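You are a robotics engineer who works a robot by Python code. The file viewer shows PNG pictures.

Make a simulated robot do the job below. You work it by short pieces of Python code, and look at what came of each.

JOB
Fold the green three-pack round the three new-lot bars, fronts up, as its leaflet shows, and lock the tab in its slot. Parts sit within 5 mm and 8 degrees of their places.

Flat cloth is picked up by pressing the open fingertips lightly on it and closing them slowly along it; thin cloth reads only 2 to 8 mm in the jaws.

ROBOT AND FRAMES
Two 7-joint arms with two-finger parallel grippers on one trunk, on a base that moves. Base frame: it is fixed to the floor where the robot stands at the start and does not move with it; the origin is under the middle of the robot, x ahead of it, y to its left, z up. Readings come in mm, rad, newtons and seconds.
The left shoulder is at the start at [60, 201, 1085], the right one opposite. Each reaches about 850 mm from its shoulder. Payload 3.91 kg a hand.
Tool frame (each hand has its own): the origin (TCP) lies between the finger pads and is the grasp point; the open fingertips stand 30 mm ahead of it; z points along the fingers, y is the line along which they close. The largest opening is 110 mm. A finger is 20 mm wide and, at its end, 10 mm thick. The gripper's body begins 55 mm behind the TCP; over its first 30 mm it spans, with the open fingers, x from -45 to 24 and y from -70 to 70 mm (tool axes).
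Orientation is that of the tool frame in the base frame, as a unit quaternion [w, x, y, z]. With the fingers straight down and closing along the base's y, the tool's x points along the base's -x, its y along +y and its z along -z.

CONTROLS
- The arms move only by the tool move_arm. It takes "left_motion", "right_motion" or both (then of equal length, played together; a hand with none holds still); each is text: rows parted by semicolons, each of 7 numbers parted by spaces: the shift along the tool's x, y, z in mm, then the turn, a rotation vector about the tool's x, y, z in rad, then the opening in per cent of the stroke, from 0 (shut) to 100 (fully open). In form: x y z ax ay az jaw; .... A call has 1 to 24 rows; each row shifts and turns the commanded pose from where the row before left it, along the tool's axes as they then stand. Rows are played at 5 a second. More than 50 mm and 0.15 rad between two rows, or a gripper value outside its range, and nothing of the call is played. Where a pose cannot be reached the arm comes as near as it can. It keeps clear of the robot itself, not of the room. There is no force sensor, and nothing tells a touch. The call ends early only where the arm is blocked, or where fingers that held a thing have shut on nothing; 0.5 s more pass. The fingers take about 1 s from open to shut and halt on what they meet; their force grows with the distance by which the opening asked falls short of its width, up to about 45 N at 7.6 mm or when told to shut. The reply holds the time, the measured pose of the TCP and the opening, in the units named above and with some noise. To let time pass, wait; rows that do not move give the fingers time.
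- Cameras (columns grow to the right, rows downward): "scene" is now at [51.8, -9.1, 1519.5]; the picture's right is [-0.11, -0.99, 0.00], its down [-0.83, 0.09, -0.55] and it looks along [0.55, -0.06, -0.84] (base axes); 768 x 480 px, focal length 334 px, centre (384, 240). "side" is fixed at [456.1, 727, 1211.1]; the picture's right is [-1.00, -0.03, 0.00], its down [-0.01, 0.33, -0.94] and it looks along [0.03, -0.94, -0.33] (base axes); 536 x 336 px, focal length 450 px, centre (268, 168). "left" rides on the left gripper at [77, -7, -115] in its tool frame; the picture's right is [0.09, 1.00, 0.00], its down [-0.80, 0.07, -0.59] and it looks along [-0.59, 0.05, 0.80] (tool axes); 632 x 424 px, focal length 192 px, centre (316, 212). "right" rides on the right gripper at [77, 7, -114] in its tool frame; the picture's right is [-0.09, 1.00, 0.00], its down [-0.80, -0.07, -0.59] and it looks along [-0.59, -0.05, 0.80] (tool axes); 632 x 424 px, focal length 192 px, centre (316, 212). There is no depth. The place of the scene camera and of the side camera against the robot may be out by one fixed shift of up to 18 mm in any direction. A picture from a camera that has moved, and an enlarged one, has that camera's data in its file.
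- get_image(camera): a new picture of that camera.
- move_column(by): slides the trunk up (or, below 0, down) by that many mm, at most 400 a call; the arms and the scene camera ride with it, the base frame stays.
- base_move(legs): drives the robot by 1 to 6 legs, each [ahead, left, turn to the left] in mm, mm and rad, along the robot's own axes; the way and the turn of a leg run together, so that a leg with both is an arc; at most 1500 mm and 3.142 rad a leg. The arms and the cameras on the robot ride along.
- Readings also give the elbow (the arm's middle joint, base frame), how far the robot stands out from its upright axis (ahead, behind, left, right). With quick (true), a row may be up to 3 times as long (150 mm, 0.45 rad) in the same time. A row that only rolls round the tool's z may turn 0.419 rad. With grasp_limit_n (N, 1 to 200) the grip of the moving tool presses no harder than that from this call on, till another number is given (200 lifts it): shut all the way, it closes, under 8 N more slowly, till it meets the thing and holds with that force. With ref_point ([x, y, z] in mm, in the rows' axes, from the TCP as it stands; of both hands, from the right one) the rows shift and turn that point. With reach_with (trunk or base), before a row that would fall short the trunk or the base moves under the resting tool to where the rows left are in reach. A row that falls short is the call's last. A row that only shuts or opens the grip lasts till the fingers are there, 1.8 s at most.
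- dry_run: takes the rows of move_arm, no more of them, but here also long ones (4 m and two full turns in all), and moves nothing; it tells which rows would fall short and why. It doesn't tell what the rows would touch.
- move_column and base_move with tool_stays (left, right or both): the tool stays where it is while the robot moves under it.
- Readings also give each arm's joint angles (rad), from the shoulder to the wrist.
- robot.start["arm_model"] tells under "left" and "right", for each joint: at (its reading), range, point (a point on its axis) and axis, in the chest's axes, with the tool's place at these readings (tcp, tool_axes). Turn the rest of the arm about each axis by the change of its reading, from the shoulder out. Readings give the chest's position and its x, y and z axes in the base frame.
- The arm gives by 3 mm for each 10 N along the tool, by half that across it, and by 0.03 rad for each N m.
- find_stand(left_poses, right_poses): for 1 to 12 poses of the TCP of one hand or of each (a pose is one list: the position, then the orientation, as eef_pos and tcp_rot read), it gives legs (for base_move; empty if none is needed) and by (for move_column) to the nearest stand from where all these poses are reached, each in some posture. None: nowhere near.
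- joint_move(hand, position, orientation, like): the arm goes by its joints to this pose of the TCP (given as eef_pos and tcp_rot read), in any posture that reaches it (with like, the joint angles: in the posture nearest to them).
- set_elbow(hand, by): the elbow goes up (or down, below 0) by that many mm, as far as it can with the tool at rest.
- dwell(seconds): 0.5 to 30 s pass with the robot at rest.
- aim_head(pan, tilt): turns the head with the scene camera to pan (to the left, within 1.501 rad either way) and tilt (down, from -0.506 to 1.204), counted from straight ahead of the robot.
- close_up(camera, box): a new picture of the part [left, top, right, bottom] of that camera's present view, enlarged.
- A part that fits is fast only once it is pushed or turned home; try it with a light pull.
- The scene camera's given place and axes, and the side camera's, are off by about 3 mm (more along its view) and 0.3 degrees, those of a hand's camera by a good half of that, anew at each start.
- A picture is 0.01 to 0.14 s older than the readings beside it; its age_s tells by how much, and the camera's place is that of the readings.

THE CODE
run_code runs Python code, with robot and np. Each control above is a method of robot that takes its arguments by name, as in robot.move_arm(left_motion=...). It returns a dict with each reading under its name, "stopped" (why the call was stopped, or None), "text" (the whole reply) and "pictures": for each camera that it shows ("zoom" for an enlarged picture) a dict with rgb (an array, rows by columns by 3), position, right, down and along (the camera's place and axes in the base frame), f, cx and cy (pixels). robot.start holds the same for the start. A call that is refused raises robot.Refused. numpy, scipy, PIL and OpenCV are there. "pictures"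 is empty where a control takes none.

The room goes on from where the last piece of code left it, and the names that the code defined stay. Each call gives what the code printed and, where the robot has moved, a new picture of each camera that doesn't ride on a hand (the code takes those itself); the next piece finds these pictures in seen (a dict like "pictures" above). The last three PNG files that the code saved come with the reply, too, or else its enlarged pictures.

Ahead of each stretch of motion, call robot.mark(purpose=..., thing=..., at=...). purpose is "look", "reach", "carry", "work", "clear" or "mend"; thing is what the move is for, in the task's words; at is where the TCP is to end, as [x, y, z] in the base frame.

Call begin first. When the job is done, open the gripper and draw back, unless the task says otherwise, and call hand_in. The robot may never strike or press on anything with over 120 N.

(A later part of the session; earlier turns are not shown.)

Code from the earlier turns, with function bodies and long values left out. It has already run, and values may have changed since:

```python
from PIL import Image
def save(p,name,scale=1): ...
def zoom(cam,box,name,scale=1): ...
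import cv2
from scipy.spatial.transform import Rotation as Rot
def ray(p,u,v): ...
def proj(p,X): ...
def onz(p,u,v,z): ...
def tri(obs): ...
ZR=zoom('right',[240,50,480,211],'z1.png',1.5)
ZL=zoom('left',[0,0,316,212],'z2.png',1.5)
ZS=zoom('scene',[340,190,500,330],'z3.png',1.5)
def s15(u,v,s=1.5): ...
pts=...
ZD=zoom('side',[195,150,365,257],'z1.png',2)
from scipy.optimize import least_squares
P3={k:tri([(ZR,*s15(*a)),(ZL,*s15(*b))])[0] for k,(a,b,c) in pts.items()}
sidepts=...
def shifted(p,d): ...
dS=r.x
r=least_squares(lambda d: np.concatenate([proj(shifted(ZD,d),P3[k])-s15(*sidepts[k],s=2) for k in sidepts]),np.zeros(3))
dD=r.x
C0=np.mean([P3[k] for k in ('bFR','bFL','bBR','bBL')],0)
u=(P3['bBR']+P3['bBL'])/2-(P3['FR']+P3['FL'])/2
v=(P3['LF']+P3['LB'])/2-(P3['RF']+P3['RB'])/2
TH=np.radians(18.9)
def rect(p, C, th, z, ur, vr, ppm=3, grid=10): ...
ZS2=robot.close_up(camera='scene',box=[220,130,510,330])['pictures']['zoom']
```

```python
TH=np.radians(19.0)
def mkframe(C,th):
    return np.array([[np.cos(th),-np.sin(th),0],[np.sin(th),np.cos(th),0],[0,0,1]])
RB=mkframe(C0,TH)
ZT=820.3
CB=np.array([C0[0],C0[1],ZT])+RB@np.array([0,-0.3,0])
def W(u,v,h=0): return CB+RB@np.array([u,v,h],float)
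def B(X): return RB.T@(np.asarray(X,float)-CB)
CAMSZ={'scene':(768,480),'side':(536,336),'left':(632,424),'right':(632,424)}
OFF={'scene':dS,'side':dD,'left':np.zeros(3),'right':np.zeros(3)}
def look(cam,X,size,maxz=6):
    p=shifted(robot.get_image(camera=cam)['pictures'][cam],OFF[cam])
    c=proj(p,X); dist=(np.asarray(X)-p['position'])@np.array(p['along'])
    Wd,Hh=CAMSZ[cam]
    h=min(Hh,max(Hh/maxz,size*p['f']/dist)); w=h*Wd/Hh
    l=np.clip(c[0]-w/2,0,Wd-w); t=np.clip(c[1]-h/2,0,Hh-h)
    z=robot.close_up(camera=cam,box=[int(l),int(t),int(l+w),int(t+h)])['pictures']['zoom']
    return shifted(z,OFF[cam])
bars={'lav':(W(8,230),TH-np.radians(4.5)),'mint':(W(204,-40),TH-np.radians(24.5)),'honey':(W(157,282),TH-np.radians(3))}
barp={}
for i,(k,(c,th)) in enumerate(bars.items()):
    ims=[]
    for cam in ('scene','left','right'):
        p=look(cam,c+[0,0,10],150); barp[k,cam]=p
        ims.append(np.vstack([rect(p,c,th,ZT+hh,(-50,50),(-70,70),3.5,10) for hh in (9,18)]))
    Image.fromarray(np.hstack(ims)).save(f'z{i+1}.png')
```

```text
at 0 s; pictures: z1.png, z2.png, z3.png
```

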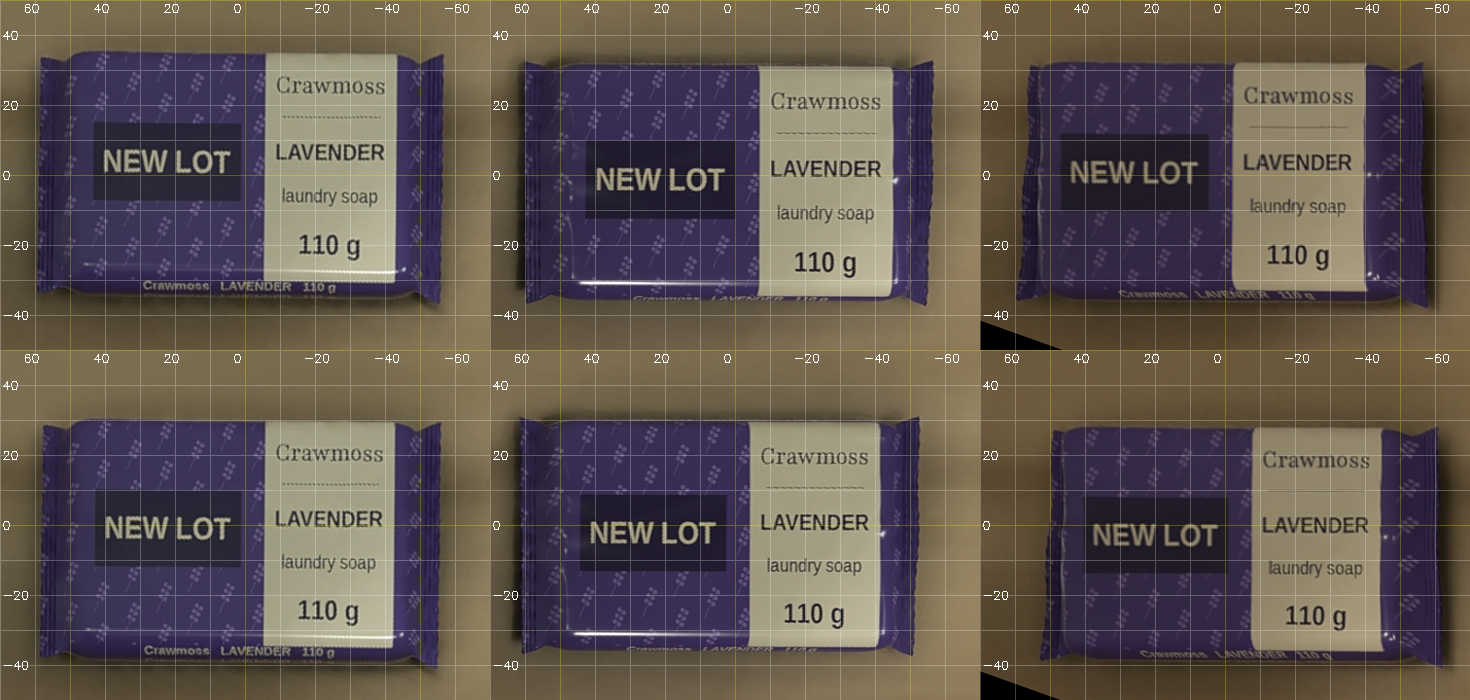

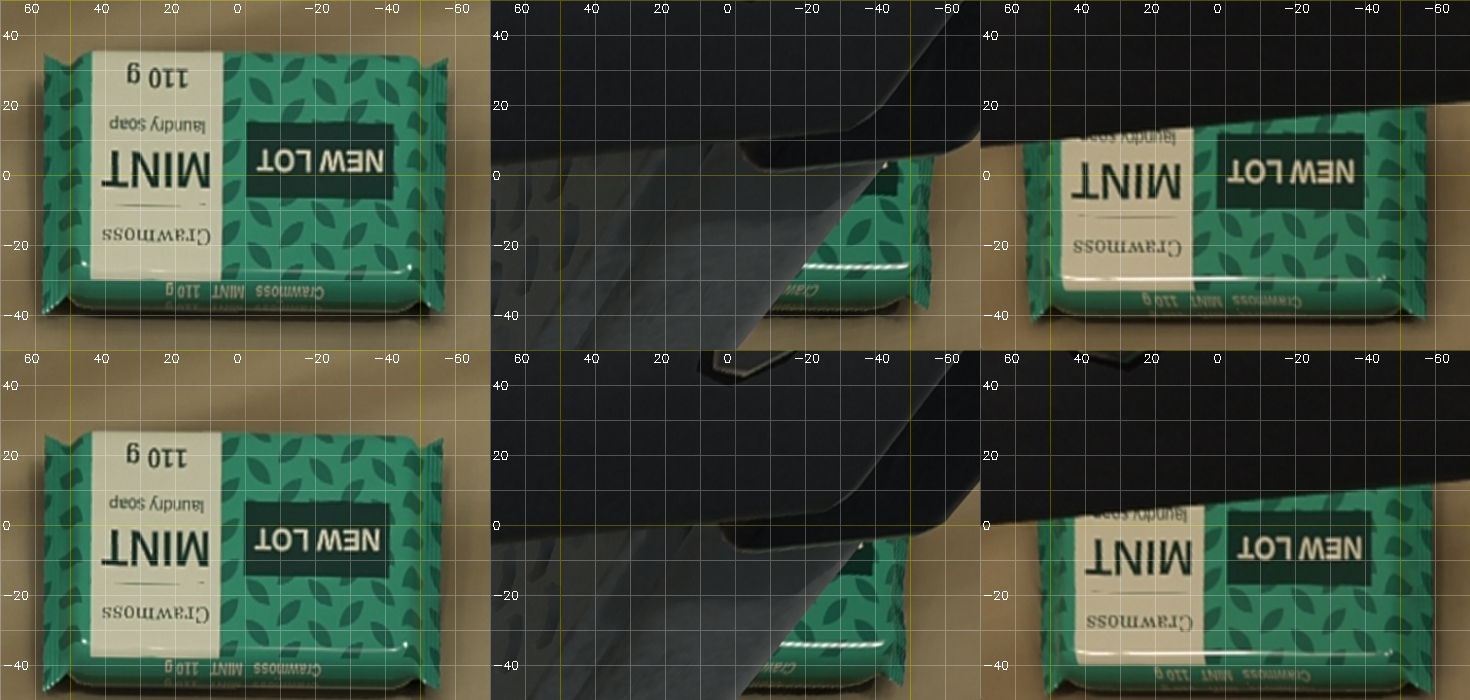

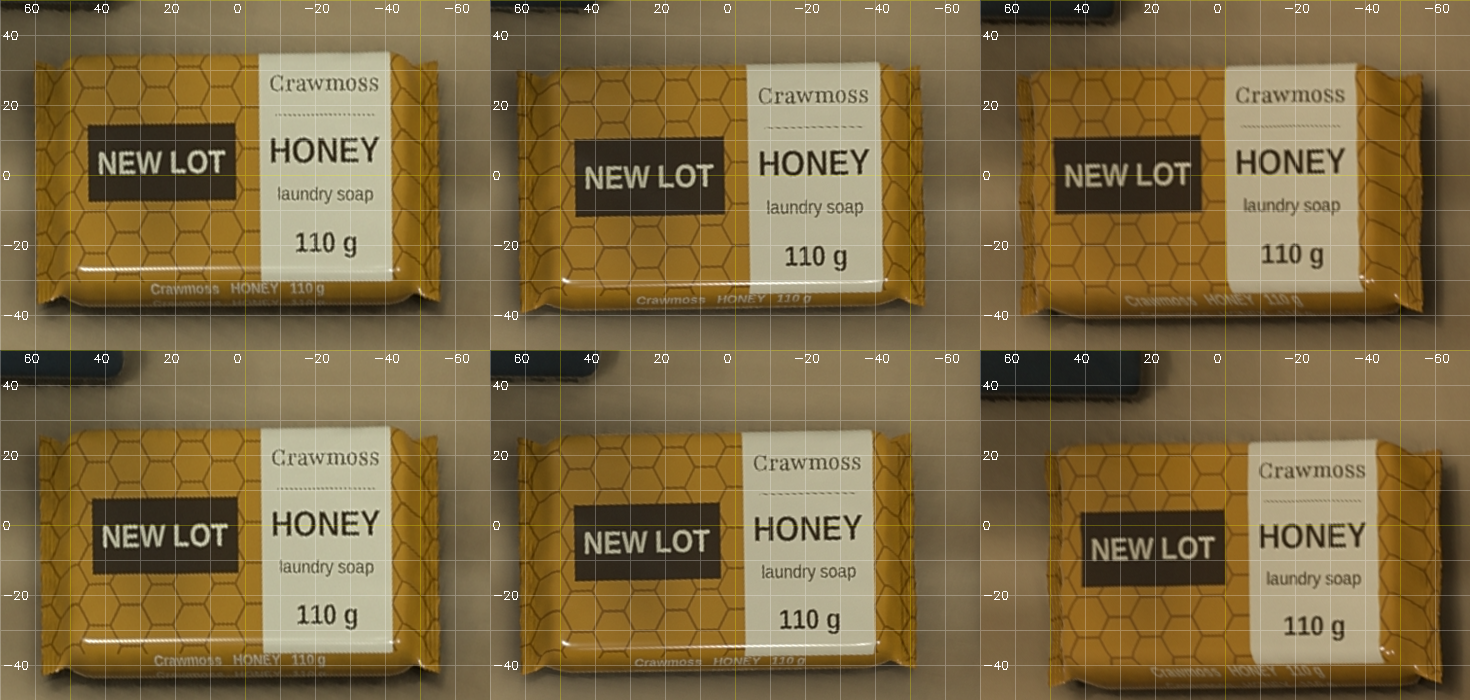

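```python
def adj(k,du,dv,dth):
    c,th=bars[k]; R=mkframe(c,th); return (c+R@np.array([du,dv,0]),th+np.radians(dth))
BAR={'lav':adj('lav',-2,1.5,-0.2),'mint':adj('mint',-3.5,0,-0.2),'honey':adj('honey',-3,3,1.3)}
for k in BAR: print(k,BAR[k][0],np.degrees(BAR[k][1]),B(BAR[k][0]))
for i in range(3):
    r=robot.get_image(camera='side'); print({k:v for k,v in r.items() if k not in('pictures','text')})
AM=robot.start['arm_model']
def q2R(q): return Rot.from_quat([q[1],q[2],q[3],q[0]]).as_matrix()
def R2q(R):
    q=Rot.from_matrix(R).as_quat(); return [float(q[3]),float(q[0]),float(q[1]),float(q[2])]
CH=np.array(robot.start['chest position']); CHR=np.array(robot.start['chest axes']).T
def fk(h,q,ch=None,allp=False):
    ch=CH if ch is None else ch
    m=AM[h]; R=np.eye(3); t=np.zeros(3); ps=[]
    for i in range(7):
        p=np.array(m['point'][i]); a=np.array(m['axis'][i]); a=a/np.linalg.norm(a)
        ps.append(ch+CHR@(R@p+t))
        Ri=Rot.from_rotvec(a*(q[i]-m['at'][i])).as_matrix()
        t=t+R@(p-Ri@p); R=R@Ri
    P=ch+CHR@(R@np.array(m['tcp'])+t); RR=CHR@R@np.array(m['tool_axes']).T
    return (P,RR,ps) if allp else (P,RR)
def ik(h,P,R,q0,ch=None,w=2.0):
    rg=np.array(AM[h]['range'])
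    def f(q):
        p,r=fk(h,q,ch); return np.concatenate([p-P,200*Rot.from_matrix(r.T@R).as_rotvec(),w*(q-q0)])
    s=least_squares(f,np.clip(q0,rg[:,0]+0.03,rg[:,1]-0.03),bounds=(rg[:,0]+0.02,rg[:,1]-0.02))
    return s.x,np.linalg.norm(s.fun[:6])
print(fk('left',robot.start['left_joint angles']))
def Rdown(yaw_y):
    y=np.array([np.cos(yaw_y),np.sin(yaw_y),0]); z=np.array([0,0,-1.]); return np.column_stack([np.cross(y,z),y,z])
for h,P,R in [('left',BAR['lav'][0]+[0,0,33],Rdown(BAR['lav'][1])),('left',W(0,0,35),Rdown(TH)),('left',BAR['honey'][0]+[0,0,33],Rdown(BAR['honey'][1])),('right',BAR['mint'][0]+[0,0,33],Rdown(BAR['mint'][1]+np.pi)),('right',W(0,0,50),Rdown(TH+np.pi)),('left',W(150,0,30),Rdown(TH))]:
    q,e=ik(h,P,R,np.array(AM[h]['at'])); print(h,q,round(e,2),fk(h,q,allp=True)[2][3], R[:,0])
```

```text
lav [399.728  71.611 820.3  ] 14.3 [  6.124 231.652   0.   ]
mint [ 671.781 -120.484  820.3  ] -5.699999999999998 [200.815 -38.549   0.   ]
honey [522.282 170.393 820.3  ] 17.3 [154.161 285.153   0.   ]
{'stopped': None, 'taken': ''}
{'stopped': None, 'taken': ''}
{'stopped': None, 'taken': ''}
(array([ 409.054,  172.708, 1098.69 ]), array([[-1.   , -0.002, -0.   ],
       [-0.002,  1.   , -0.001],
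       [ 0.   , -0.001, -1.   ]]))
left [-0.164  0.853  0.19   1.956 -0.869  0.644 -0.24 ] 0.02 [ 311.553  237.033 1307.794] [-0.247  0.969  0.   ]
left [-0.538  1.284  0.227  1.191 -0.609  0.991 -0.192] 0.04 [ 338.857   76.684 1231.378] [-0.326  0.946  0.   ]
left [ 0.099  0.919  0.207  1.555 -0.727  0.833 -0.698] 0.04 [ 327.834  295.14  1268.119] [-0.297  0.955  0.   ]
right [-0.029  1.362  0.277  0.638 -0.656  1.26  -1.137] 0.12 [ 390.95  -217.997 1153.522] [-0.099 -0.995 -0.   ]
right [ 0.199  0.851  0.428  1.768 -0.941  0.87  -1.065] 0.04 [ 309.694 -326.465 1276.548] [ 0.326 -0.946  0.   ]
left [-0.42   1.531  0.152  0.525 -0.49   1.281 -0.613] 0.15 [ 368.748   74.964 1144.354] [-0.326  0.946  0.   ]
at 0 s; pictures: none, as the robot has not moved
```

```python
from scipy.spatial.transform import Slerp
from scipy.ndimage import gaussian_filter1d
CMD={h:[np.array(robot.start[h+'_eef_pos'],float),q2R(robot.start[h+'_tcp_rot']),110.0] for h in('left','right')}
LAST=robot.start
def path(h,wps,step=40,rstep=0.14,blend=15,ease=True,start=None):
    """wps: list of (P,R,opening mm); None keeps the last. Returns one pose per row."""
    cur=list(CMD[h] if start is None else start); L=[cur]
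    for w in wps:
        cur=[cur[i] if w[i] is None else w[i] for i in range(3)]; L.append(cur)
    Ps=np.array([l[0] for l in L],float); Rs=Rot.from_matrix([l[1] for l in L]); Js=np.array([l[2] for l in L],float)
    seg=[max(np.linalg.norm(Ps[i+1]-Ps[i])/step,(Rs[i].inv()*Rs[i+1]).magnitude()/rstep,1e-3) for i in range(len(L)-1)]
    s=np.concatenate([[0],np.cumsum(seg)]); T=s[-1]
    ss=np.linspace(0,T,400)
    D=np.stack([np.interp(ss,s,Ps[:,k]) for k in range(3)],1)
    if blend and len(L)>2:
        sg=min(blend/step/T*400,60); n=399
        E=np.vstack([2*D[0]-D[n:0:-1],D,2*D[-1]-D[-2:-n-2:-1]])
        D=gaussian_filter1d(E,sg,axis=0)[n:n+400]
    if ease:
        N=int(np.ceil(T+1.3))
        wt=np.ones(N)
        if N>=3: wt[0]=0.6; wt[-1]=0.35; wt[-2]=min(wt[-2],0.75)
    else:
        N=int(np.ceil(T-1e-6)); wt=np.ones(N)
    t=np.cumsum(wt)/wt.sum()*T; t[-1]=T
    sl=Slerp(s,Rs)
    return [[np.array([np.interp(x,ss,D[:,k]) for k in range(3)]),sl(min(x,T)).as_matrix(),float(np.interp(x,s,Js))] for x in t]
def rows(st,poses):
    P,R,J=st; out=[]
    for p,r,j in poses:
        d=R.T@(p-P); a=Rot.from_matrix(R.T@r).as_rotvec()
        out.append(' '.join(['%.3f'%x for x in d]+['%.5f'%x for x in a]+['%.2f'%np.clip(j/1.1,0,100)])); P,R=p,r
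    return '; '.join(out)
def meas(h): return np.array(LAST[h+'_eef_pos'],float),q2R(LAST[h+'_tcp_rot']),LAST[h+'_opening']
def report(hs=('left','right')):
    for h in hs:
        p,r,o=meas(h)
        print(h,'tcp(uvh)',B(p).round(1),'tip',B(p+30*r[:,2]).round(1),'err',(RB.T@(p-CMD[h][0])).round(1),'rot err',(RB.T@Rot.from_matrix(r@CMD[h][1].T).as_rotvec()).round(3),'open',o,'q',np.array(LAST[h+'_joint angles']).round(2))
def play(left=None,right=None,dry=False,verbose=True,**kw):
    global LAST
    T={h:list(p) for h,p in(('left',left),('right',right)) if p}
    n=max(len(p) for p in T.values())
    for h in T: T[h]+= [T[h][-1]]*(n-len(T[h]))
    nch=int(np.ceil(n/24)); sz=int(np.ceil(n/nch))
    if dry:
        idx=np.unique(np.round(np.linspace(0,n-1,min(n,24))).astype(int))
        r=robot.dry_run(**{h+'_motion':rows(CMD[h],[T[h][i] for i in idx]) for h in T}); print(r['text']); return r
    for i in range(0,n,sz):
        r=robot.move_arm(**{h+'_motion':rows(CMD[h],T[h][i:i+sz]) for h in T},**kw); LAST=r
        for h in T: CMD[h]=list(T[h][i:i+sz][-1])
        if r['stopped']:
            print('STOPPED',r['stopped']); print(r['text']); break
    if verbose: report(tuple(T))
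    return r
def mark(purpose,thing,at): robot.mark(purpose=purpose,thing=thing,at=[float(x) for x in at])
Z=np.array([0,0,1.])
c,th=BAR['lav']
pl=path('left',[(c+Z*85,Rdown(th),92)])
mark('reach','lavender new-lot bar',c+Z*33)
r=play(left=pl); print(r['text'])
p=look('left',c+Z*10,130)
Image.fromarray(np.hstack([rect(p,c,th,ZT+hh,(-50,50),(-70,70),4,10) for hh in (8,16)])).save('z1.png')
barp['lav','left2']=p
PL1=robot.get_image(camera='left')['pictures']['left']; save(PL1,'z2.png',1.5)
```

```text
left tcp(uvh) [  6.4 230.9  86. ] tip [  6.3 230.9  56. ] err [ 0.2 -0.7  1. ] rot err [-0.001  0.002 -0.003] open 91.2 q [-0.22  0.71  0.19  1.96 -0.69  0.74 -0.38]
time: 3.6
left_eef_pos: [400.2, 71.0, 906.3]
left_tcp_rot: [0.0, 0.615, 0.789, -0.001]
left_opening: 91.2
left_joint angles: [-0.218, 0.712, 0.187, 1.958, -0.693, 0.744, -0.375]
left_elbow: [275.2, 243.8, 1342.2]
right_eef_pos: [380.2, -233.1, 1144.0]
right_tcp_rot: [-0.001, 0.001, 1.0, 0.0]
right_opening: 109.9
right_joint angles: [0.044, 0.066, 0.248, 1.758, -0.365, 1.403, 0.283]
right_elbow: [82.0, -320.7, 1398.0]
left joints allow a turn about the tool's z of: [2.967, -4.887]
trunk travel left (down, up): [-529.0, 61.0]
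robot x, y, heading: [-0.2, 3.6, -0.002]
stands out: [462.0, 287.0, 312.0, 388.0]
chest position: [2.1, -1.9, 1084.4]
chest axes: [[1.0, 0.0, -0.0016], [0.0, 1.0, 0.0004], [0.0016, -0.0004, 1.0]]
head pan, tilt: [-0.11, 0.988]
at 4 s; pictures: scene, side, z1.png, z2.png
```

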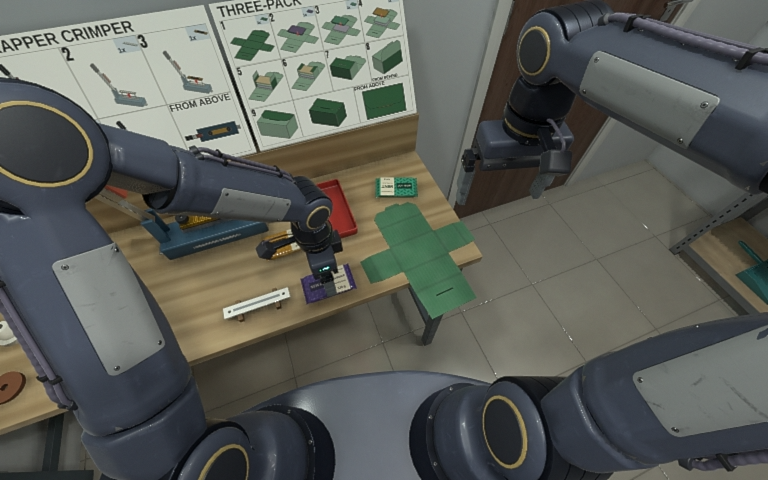

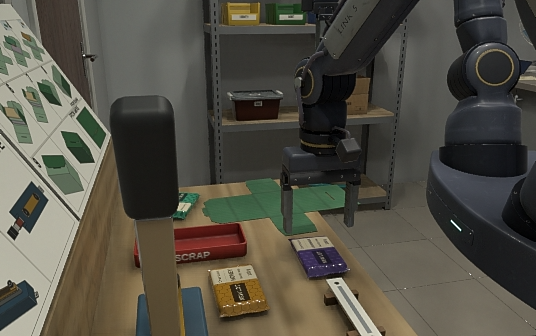

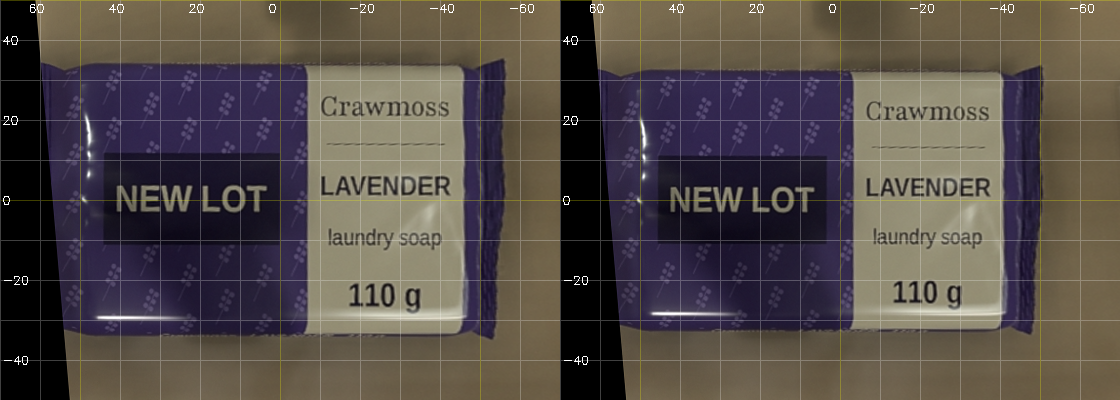

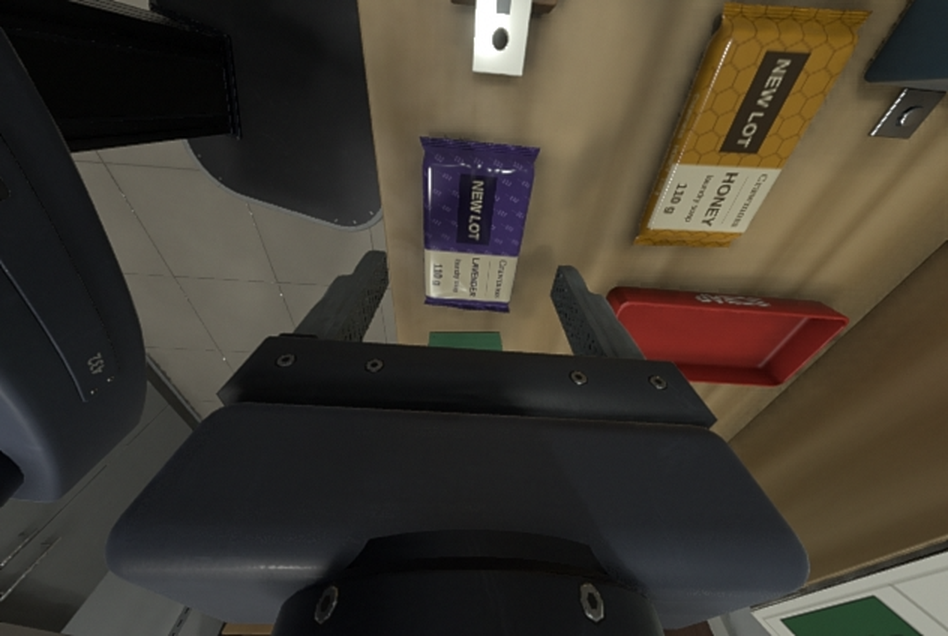

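```python
VIEWS=[('left',pl0) for pl0 in [ZL]]+[('right',ZR)]
hp=look('left',BAR['honey'][0]+Z*10,140); barp['honey','left2']=hp
c,th=BAR['lav']
g=c+mkframe(c,th)@np.array([0,1.0,0])
pa=path('left',[(g+Z*32.5,Rdown(th),84)])
pa+=[[pa[-1][0],pa[-1][1],0]]
play(left=pa,grasp_limit_n=14)
GL=meas('left'); print(B(GL[0]))
PL2=robot.get_image(camera='left')['pictures']['left']
barp['lav','left3']=look('left',c+Z*10,150)
if 60<GL[2]<72:
    mark('carry','lavender new-lot bar',W(0,0,34.5))
    pa=path('left',[(g+Z*65,None,0),(W(0,10,65),Rdown(TH),0),(W(0,0,42),None,0)])
    play(left=pa)
p=look('left',W(0,50,0),190); VIEWS.append(('left',p))
ps=look('scene',W(0,0,10),200)
Image.fromarray(np.vstack([rect(p,CB,TH,ZT+hh,(-60,60),(-90,150),4,10) for hh in (1.5,18)])).save('z1.png')
Image.fromarray(np.vstack([rect(ps,CB,TH,ZT+hh,(-60,60),(-90,150),4,10) for hh in (1.5,18)])).save('z2.png')
save(look('side',W(0,0,20),120),'z3.png',2)
```

```text
left tcp(uvh) [  6.3 233.7  33. ] tip [  6.3 233.7   3. ] err [0.1 1.1 0.5] rot err [ 0.     0.    -0.003] open 68.5 q [-0.24  0.84  0.1   1.96 -0.78  0.6  -0.3 ]
[  6.273 233.705  33.   ]
left tcp(uvh) [-1.4  0.3 42.3] tip [-1.6  0.3 12.3] err [-1.4  0.3  0.3] rot err [-0.001  0.004 -0.003] open 68.5 q [-0.55  1.26  0.22  1.2  -0.58  1.   -0.2 ]
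at 8 s; pictures: scene, side, z1.png, z2.png, z3.png
```

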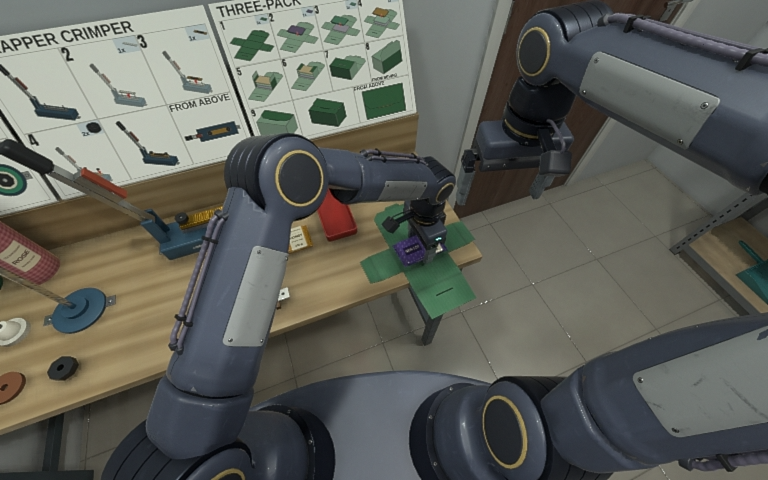

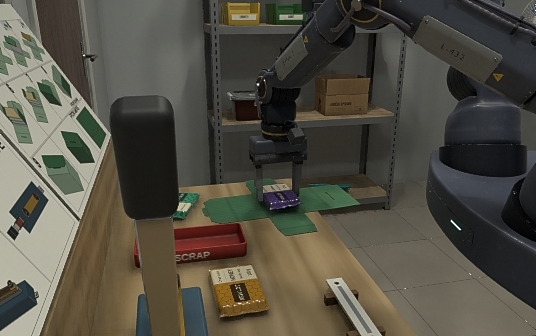

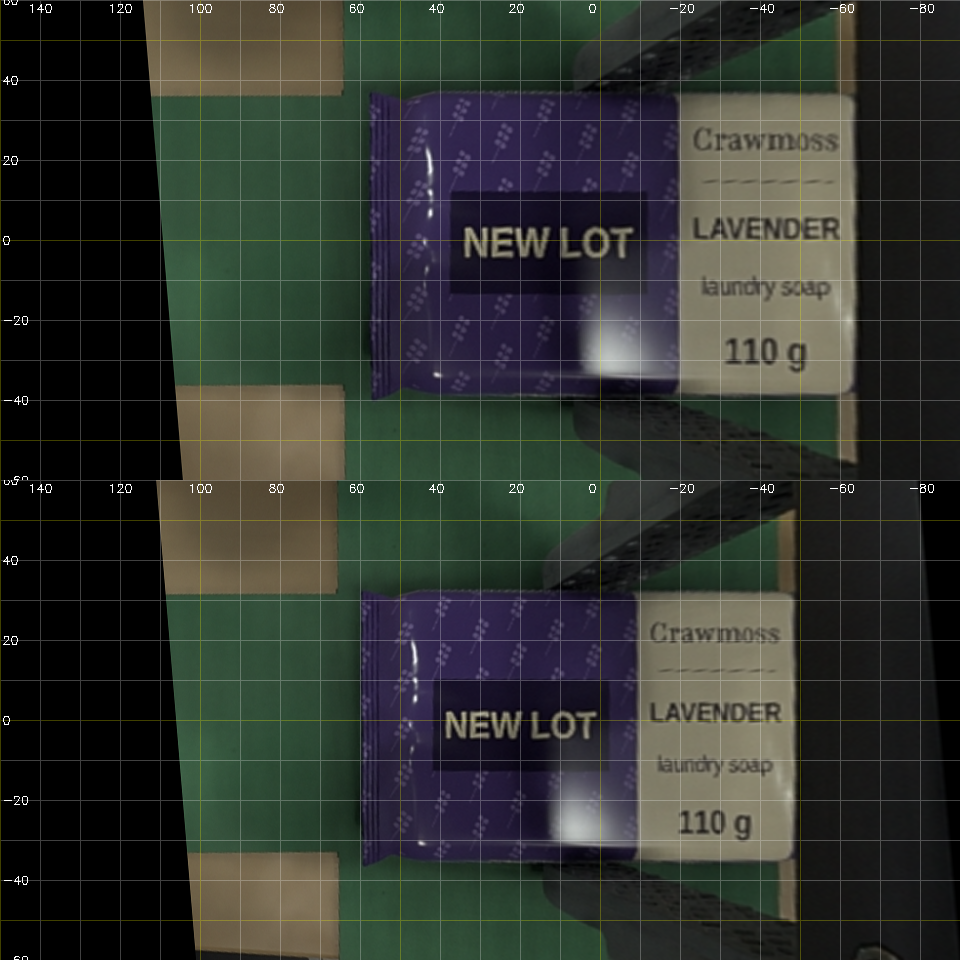

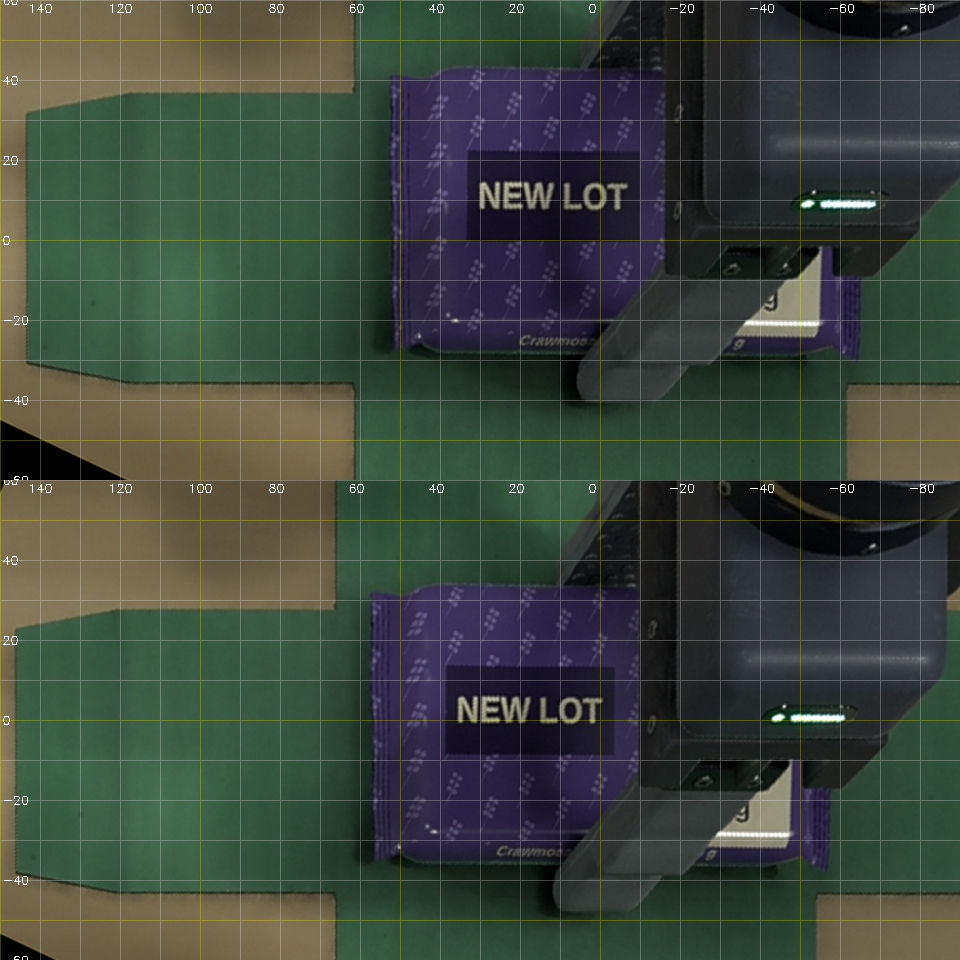

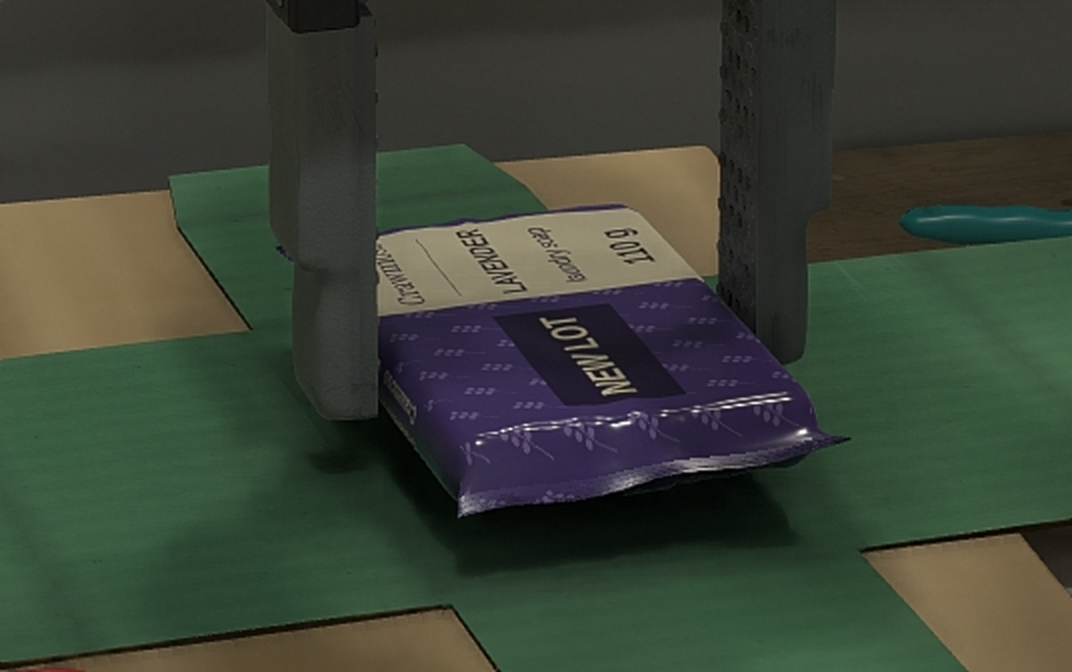

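```python
def hold(h,n,j=None,st=None):
    s=CMD[h] if st is None else st
    return [[s[0],s[1],s[2] if j is None else j]]*n
pa=path('left',[(W(1.1,0,33.7),None,0)],step=10)
pa+=hold('left',1,82,pa[-1])
play(left=pa)
ch,thh=BAR['honey']; cm,thm=BAR['mint']
mark('reach','mint new-lot bar',cm+Z*33)
pl=path('left',[(W(1,0,80),None,86),(ch+Z*85,Rdown(thh),88)])
pr=hold('right',4)+path('right',[(cm+Z*80,Rdown(thm+np.pi),90)])
play(left=pl,right=pr)
p=look('right',cm+Z*10,190); barp['mint','right2']=p
p2=look('left',ch+Z*10,190); barp['honey','left3']=p2
Image.fromarray(np.vstack([np.hstack([rect(p,cm,thm,ZT+hh,(-50,50),(-70,70),4,10) for hh in (8,16)]),np.hstack([rect(p2,ch,thh,ZT+hh,(-50,50),(-70,70),4,10) for hh in (8,16)])])).save('z1.png')
p=look('right',W(110,0,0),200); VIEWS.append(('right',p))
ps=look('scene',W(0,0,10),200)
Image.fromarray(rect(p,CB,TH,ZT+1.5,(0,180),(-100,100),4,10)).save('z2.png')
Image.fromarray(np.vstack([rect(ps,CB,TH,ZT+hh,(-60,60),(-90,90),4,10) for hh in (1.5,10)])).save('z3.png')
```

```text
left tcp(uvh) [ 0.6  0.2 34.9] tip [0.4 0.3 4.9] err [-0.5  0.2  1.2] rot err [ 0.001  0.006 -0.003] open 81.6 q [-0.55  1.28  0.21  1.19 -0.59  0.99 -0.2 ]
left tcp(uvh) [153.6 286.1  82.9] tip [153.4 286.   52.9] err [-0.6  1.  -2.1] rot err [-0.003  0.005 -0.001] open 86.5 q [ 0.06  0.8   0.2   1.57 -0.63  0.92 -0.76]
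right tcp(uvh) [202.2 -38.3  82.7] tip [202.4 -38.3  52.7] err [1.4 0.2 2.7] rot err [-0.001 -0.007  0.005] open 90.8 q [-0.03  1.28  0.36  0.66 -0.71  1.34 -1.12]
at 14 s; pictures: scene, side, z1.png, z2.png, z3.png
```

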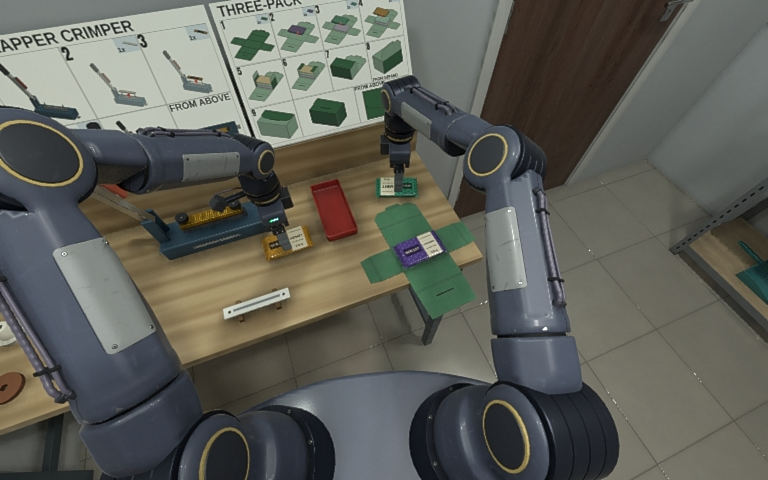

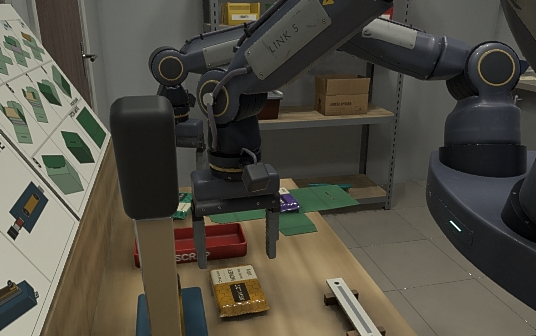

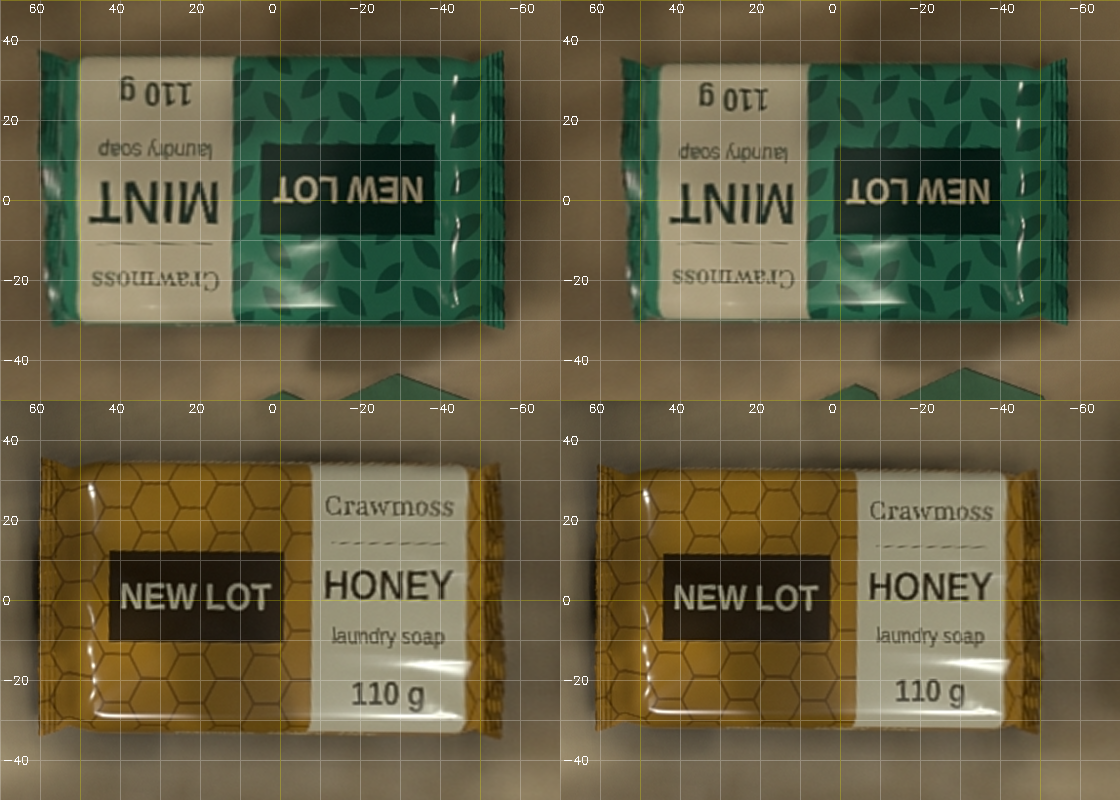

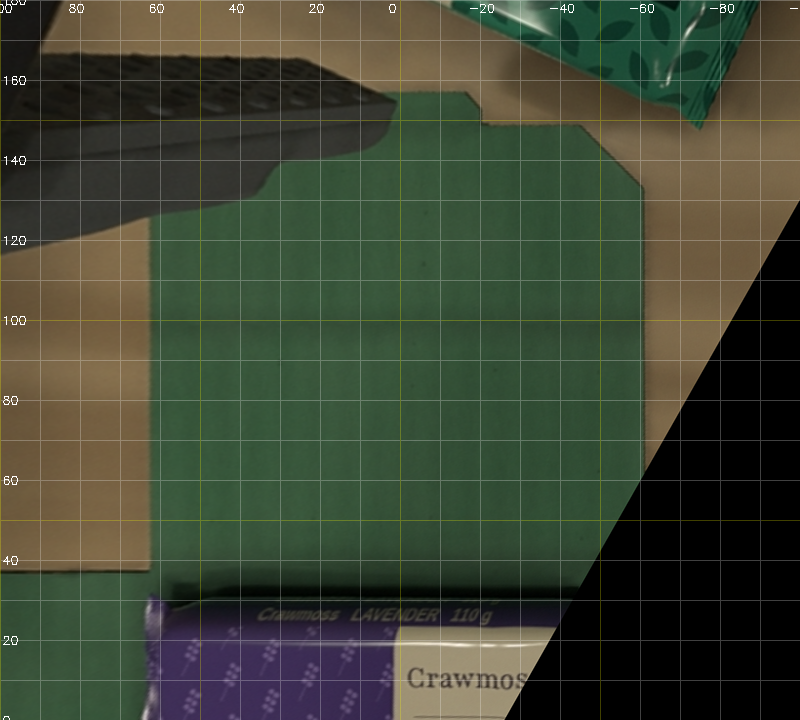

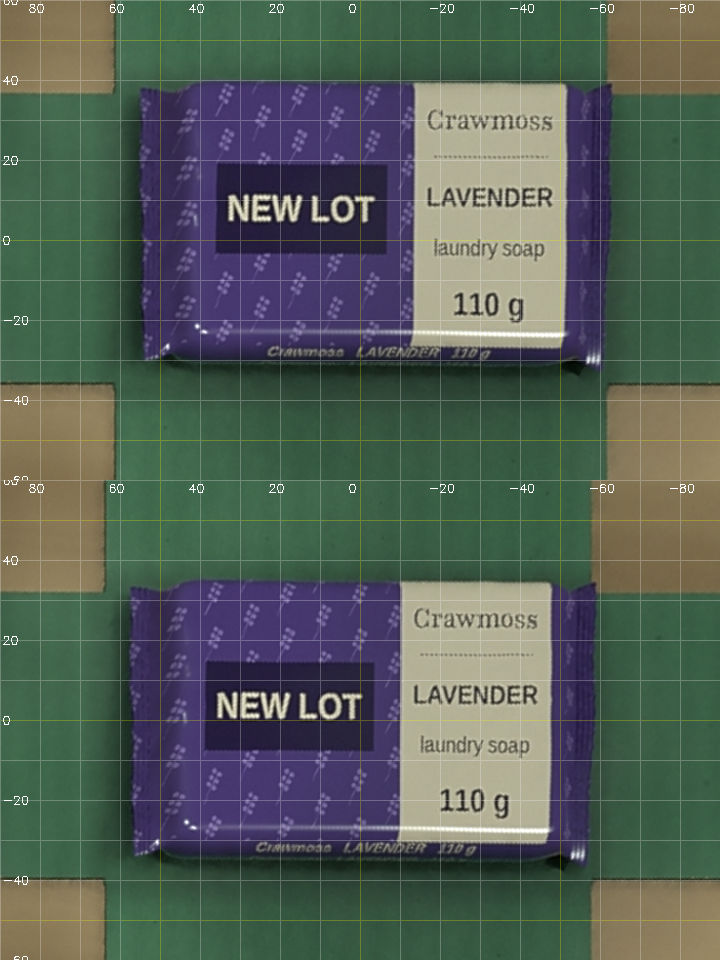

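```python
print(robot.dry_run(right_motion='0 0 0 0 0 0 82')['text'])
gm=cm+mkframe(cm,thm)@np.array([1.0,1.0,0]); gh=ch+mkframe(ch,thh)@np.array([0.8,-0.8,0])
pr=path('right',[(gm+Z*31.5,None,84)]); pr+=hold('right',1,0,pr[-1])
pl=path('left',[(gh+Z*33.5,None,84)]); pl+=hold('left',1,0,pl[-1])
print(len(pr),len(pl))
play(left=pl,right=pr,grasp_limit_n=14)
GR=meas('right'); GL=meas('left')
if 60<GR[2]<72:
    mark('carry','mint new-lot bar',W(0,0,52))
    pr=path('right',[(gm+Z*75,None,0),(W(10,-2,85),Rdown(TH+np.pi),0),(W(0,0,59),None,0)])
    play(right=pr)
p=look('right',W(0,-50,10),190); VIEWS.append(('right',p))
ps=look('scene',W(0,0,10),200)
Image.fromarray(np.vstack([rect(p,CB,TH,ZT+hh,(-60,60),(-150,90),4,10) for hh in (1.5,35)])).save('z1.png')
Image.fromarray(np.vstack([rect(ps,CB,TH,ZT+hh,(-60,60),(-90,90),4,10) for hh in (10,35)])).save('z2.png')
save(look('side',W(0,0,20),120),'z3.png',2)
```

```text
every row is in reach
4 4
left tcp(uvh) [155.  285.1  32.8] tip [154.9 285.1   2.8] err [ 0.1  0.8 -0.7] rot err [ 0.001  0.003 -0.004] open 68.7 q [ 0.06  0.91  0.15  1.56 -0.68  0.81 -0.73]
right tcp(uvh) [201.6 -38.3  34.9] tip [201.7 -38.4   4.9] err [-0.6 -0.2  3.4] rot err [-0.003 -0.003  0.005] open 68.8 q [-0.01  1.35  0.34  0.66 -0.72  1.26 -1.12]
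right tcp(uvh) [ 0.2  0.8 60.5] tip [ 0.2  0.8 30.5] err [0.2 0.8 1.5] rot err [ 0.     0.    -0.002] open 68.8 q [ 0.16  0.81  0.38  1.78 -0.87  0.86 -1.11]
at 18 s; pictures: scene, side, z1.png, z2.png, z3.png
```

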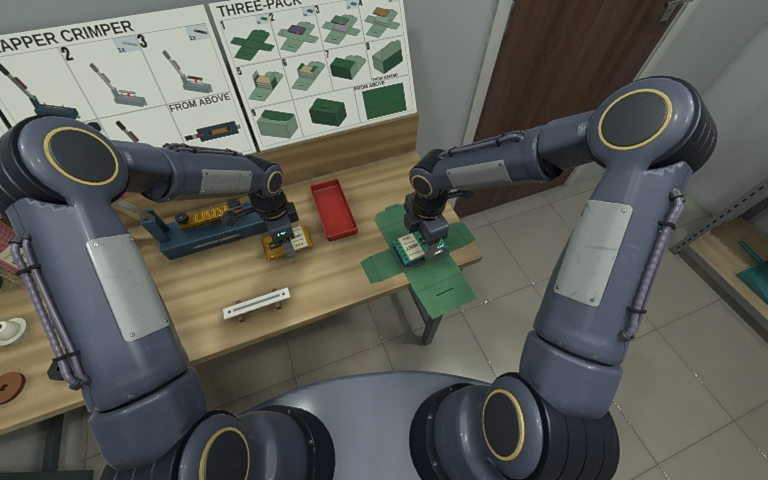

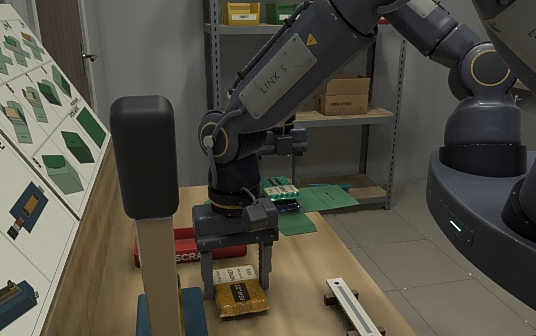

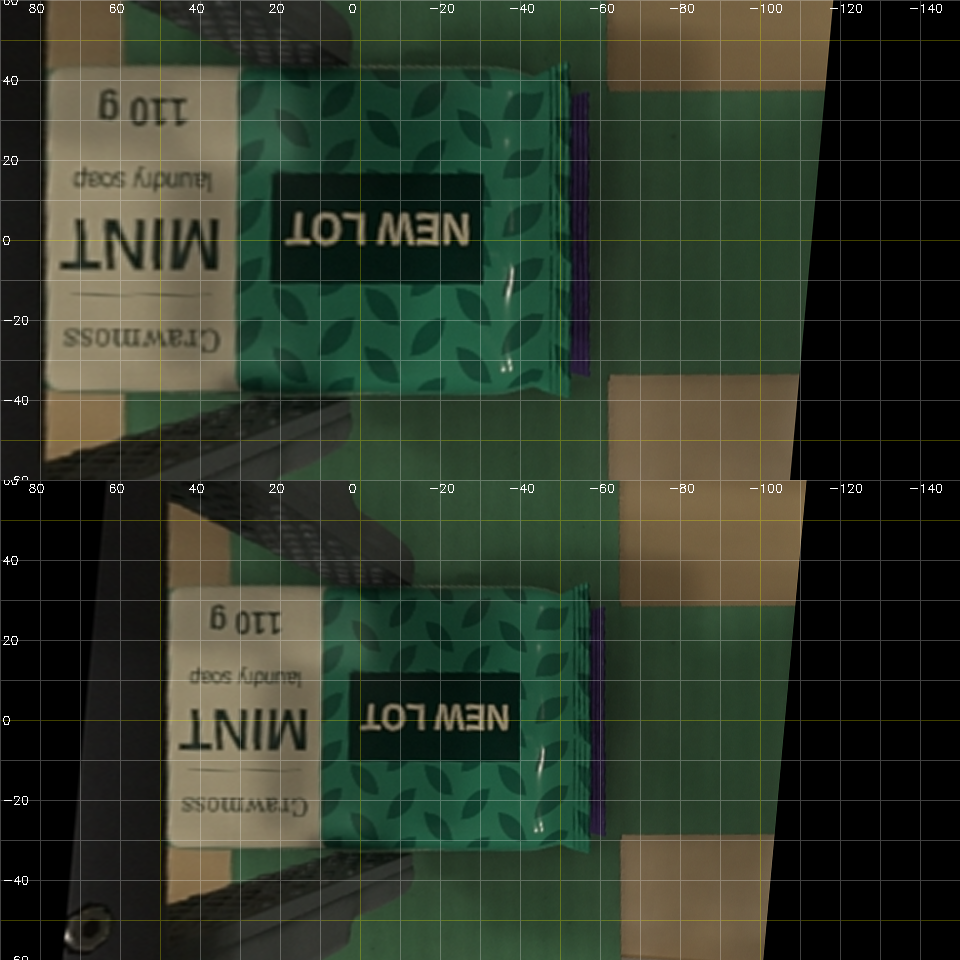

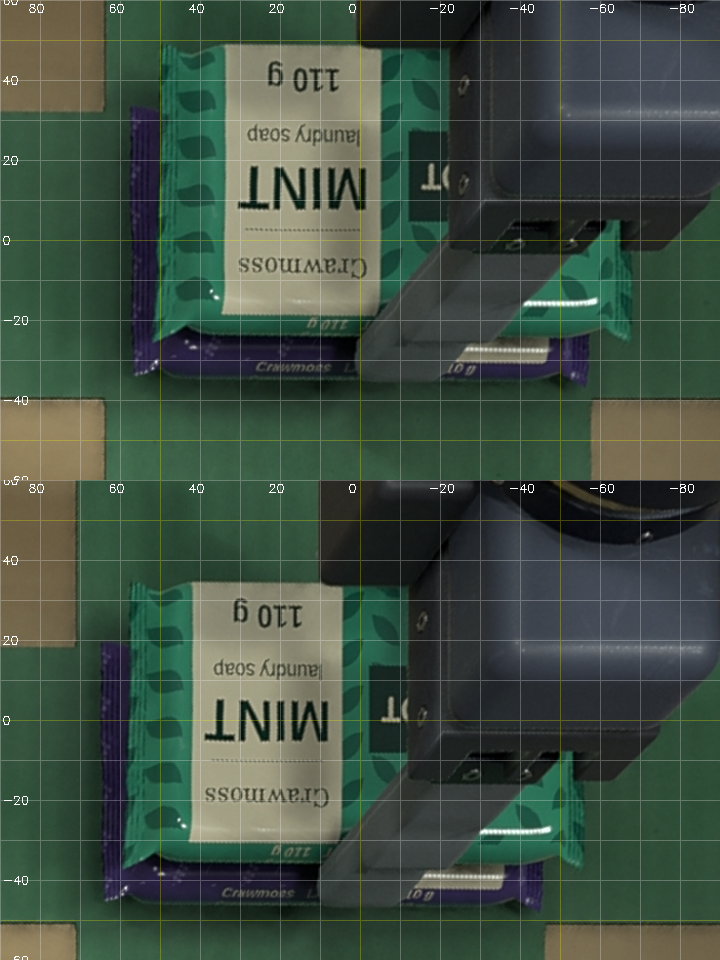

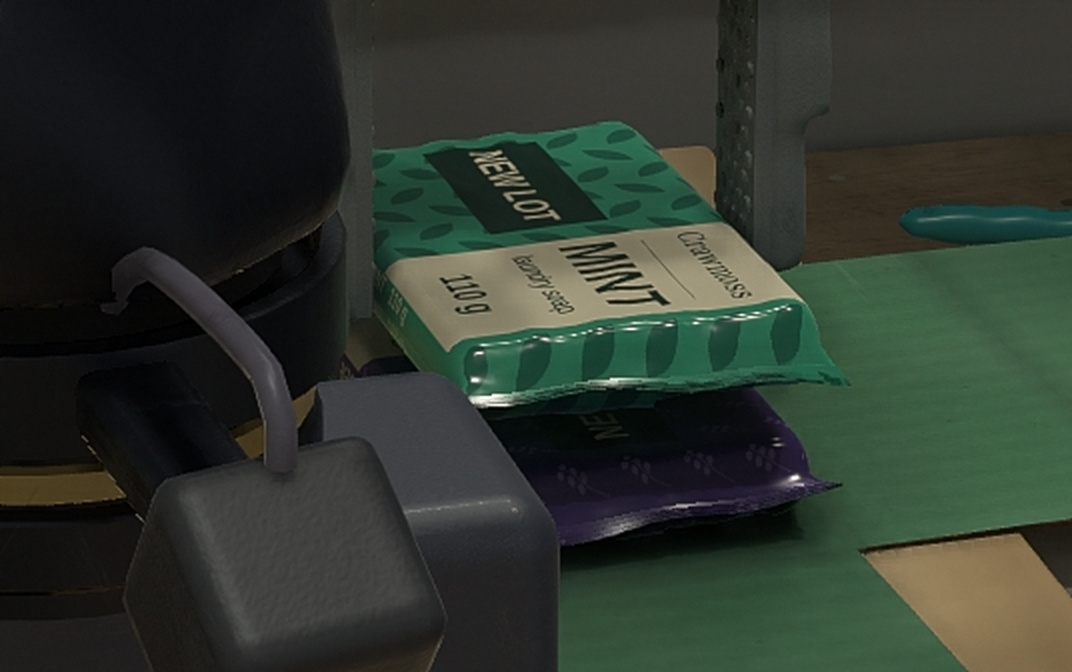

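```python
def Rlean(yaw,lean): return Rdown(yaw)@Rot.from_rotvec([0,-np.radians(lean),0]).as_matrix()
def tcp_for(X,R,pt): return np.asarray(X)-R@np.asarray(pt,float)
KP=np.array([-10,0,30.])   # the fingertips' edge on the side away from the camera
R40=Rlean(TH+np.pi,40)
q,e=ik('right',tcp_for(W(-10,-160,15),R40,KP),R40,np.array(LAST['right_joint angles'])); print(q,e)
pa=path('right',[(W(0.3,-0.3,51.3),None,0)],step=10)
pa+=hold('right',1,82,pa[-1])
play(right=pa)
mark('carry','honey new-lot bar',W(0,0,68))
pr=path('right',[(W(0,-5,85),None,82),(tcp_for(W(-8,-160,18),R40,KP),R40,82)],blend=10)
n=len(pr)
for i in range(n): pr[i][2]=float(np.interp(i,[3,n-1],[82,16]))
pl=path('left',[(gh+Z*100+RB@np.array([-15,-10,0]),None,0),(W(5,25,105),Rdown(TH),0),(W(1,0,76),None,0)])
print(len(pr),len(pl))
play(left=pl,right=pr)
p=look('left',W(0,30,10),230); VIEWS.append(('left',p))
ps=look('scene',W(0,0,10),200)
pr_=look('right',W(0,-110,0),150); VIEWS.append(('right',pr_))
Image.fromarray(np.hstack([np.vstack([rect(p,CB,TH,ZT+hh,(-60,60),(-90,90),4,10) for hh in (1.5,53)]),np.vstack([rect(ps,CB,TH,ZT+hh,(-60,60),(-90,90),4,10) for hh in (27,53)])])).save('z1.png')
save(pr_,'z2.png',1.5)
save(look('side',W(0,0,30),120),'z3.png',2)
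```

```text
[ 0.797  1.166  0.728  1.02  -0.44   1.45  -2.072] 0.057043643571160305
right tcp(uvh) [-0.3 -1.7 53.7] tip [-0.2 -1.7 23.7] err [-0.6 -1.4  2.4] rot err [-0.001 -0.006 -0.001] open 81.5 q [ 0.17  0.82  0.39  1.78 -0.91  0.84 -1.08]
8 12
left tcp(uvh) [ 0.8 -0.8 76.3] tip [ 0.7 -0.7 46.3] err [-0.2 -0.8  0.3] rot err [ 0.002  0.004 -0.005] open 68.7 q [-0.55  1.21  0.24  1.2  -0.58  1.06 -0.21]
right tcp(uvh) [  -8.1 -187.6   35.8] tip [  -7.9 -168.3   12.9] err [-0.1 -0.6  1.2] rot err [ 0.002 -0.004 -0.002] open 54.8 q [ 0.78  1.14  0.68  1.03 -0.39  1.44 -2.1 ]
at 24 s; pictures: scene, side, z1.png, z2.png, z3.png
```

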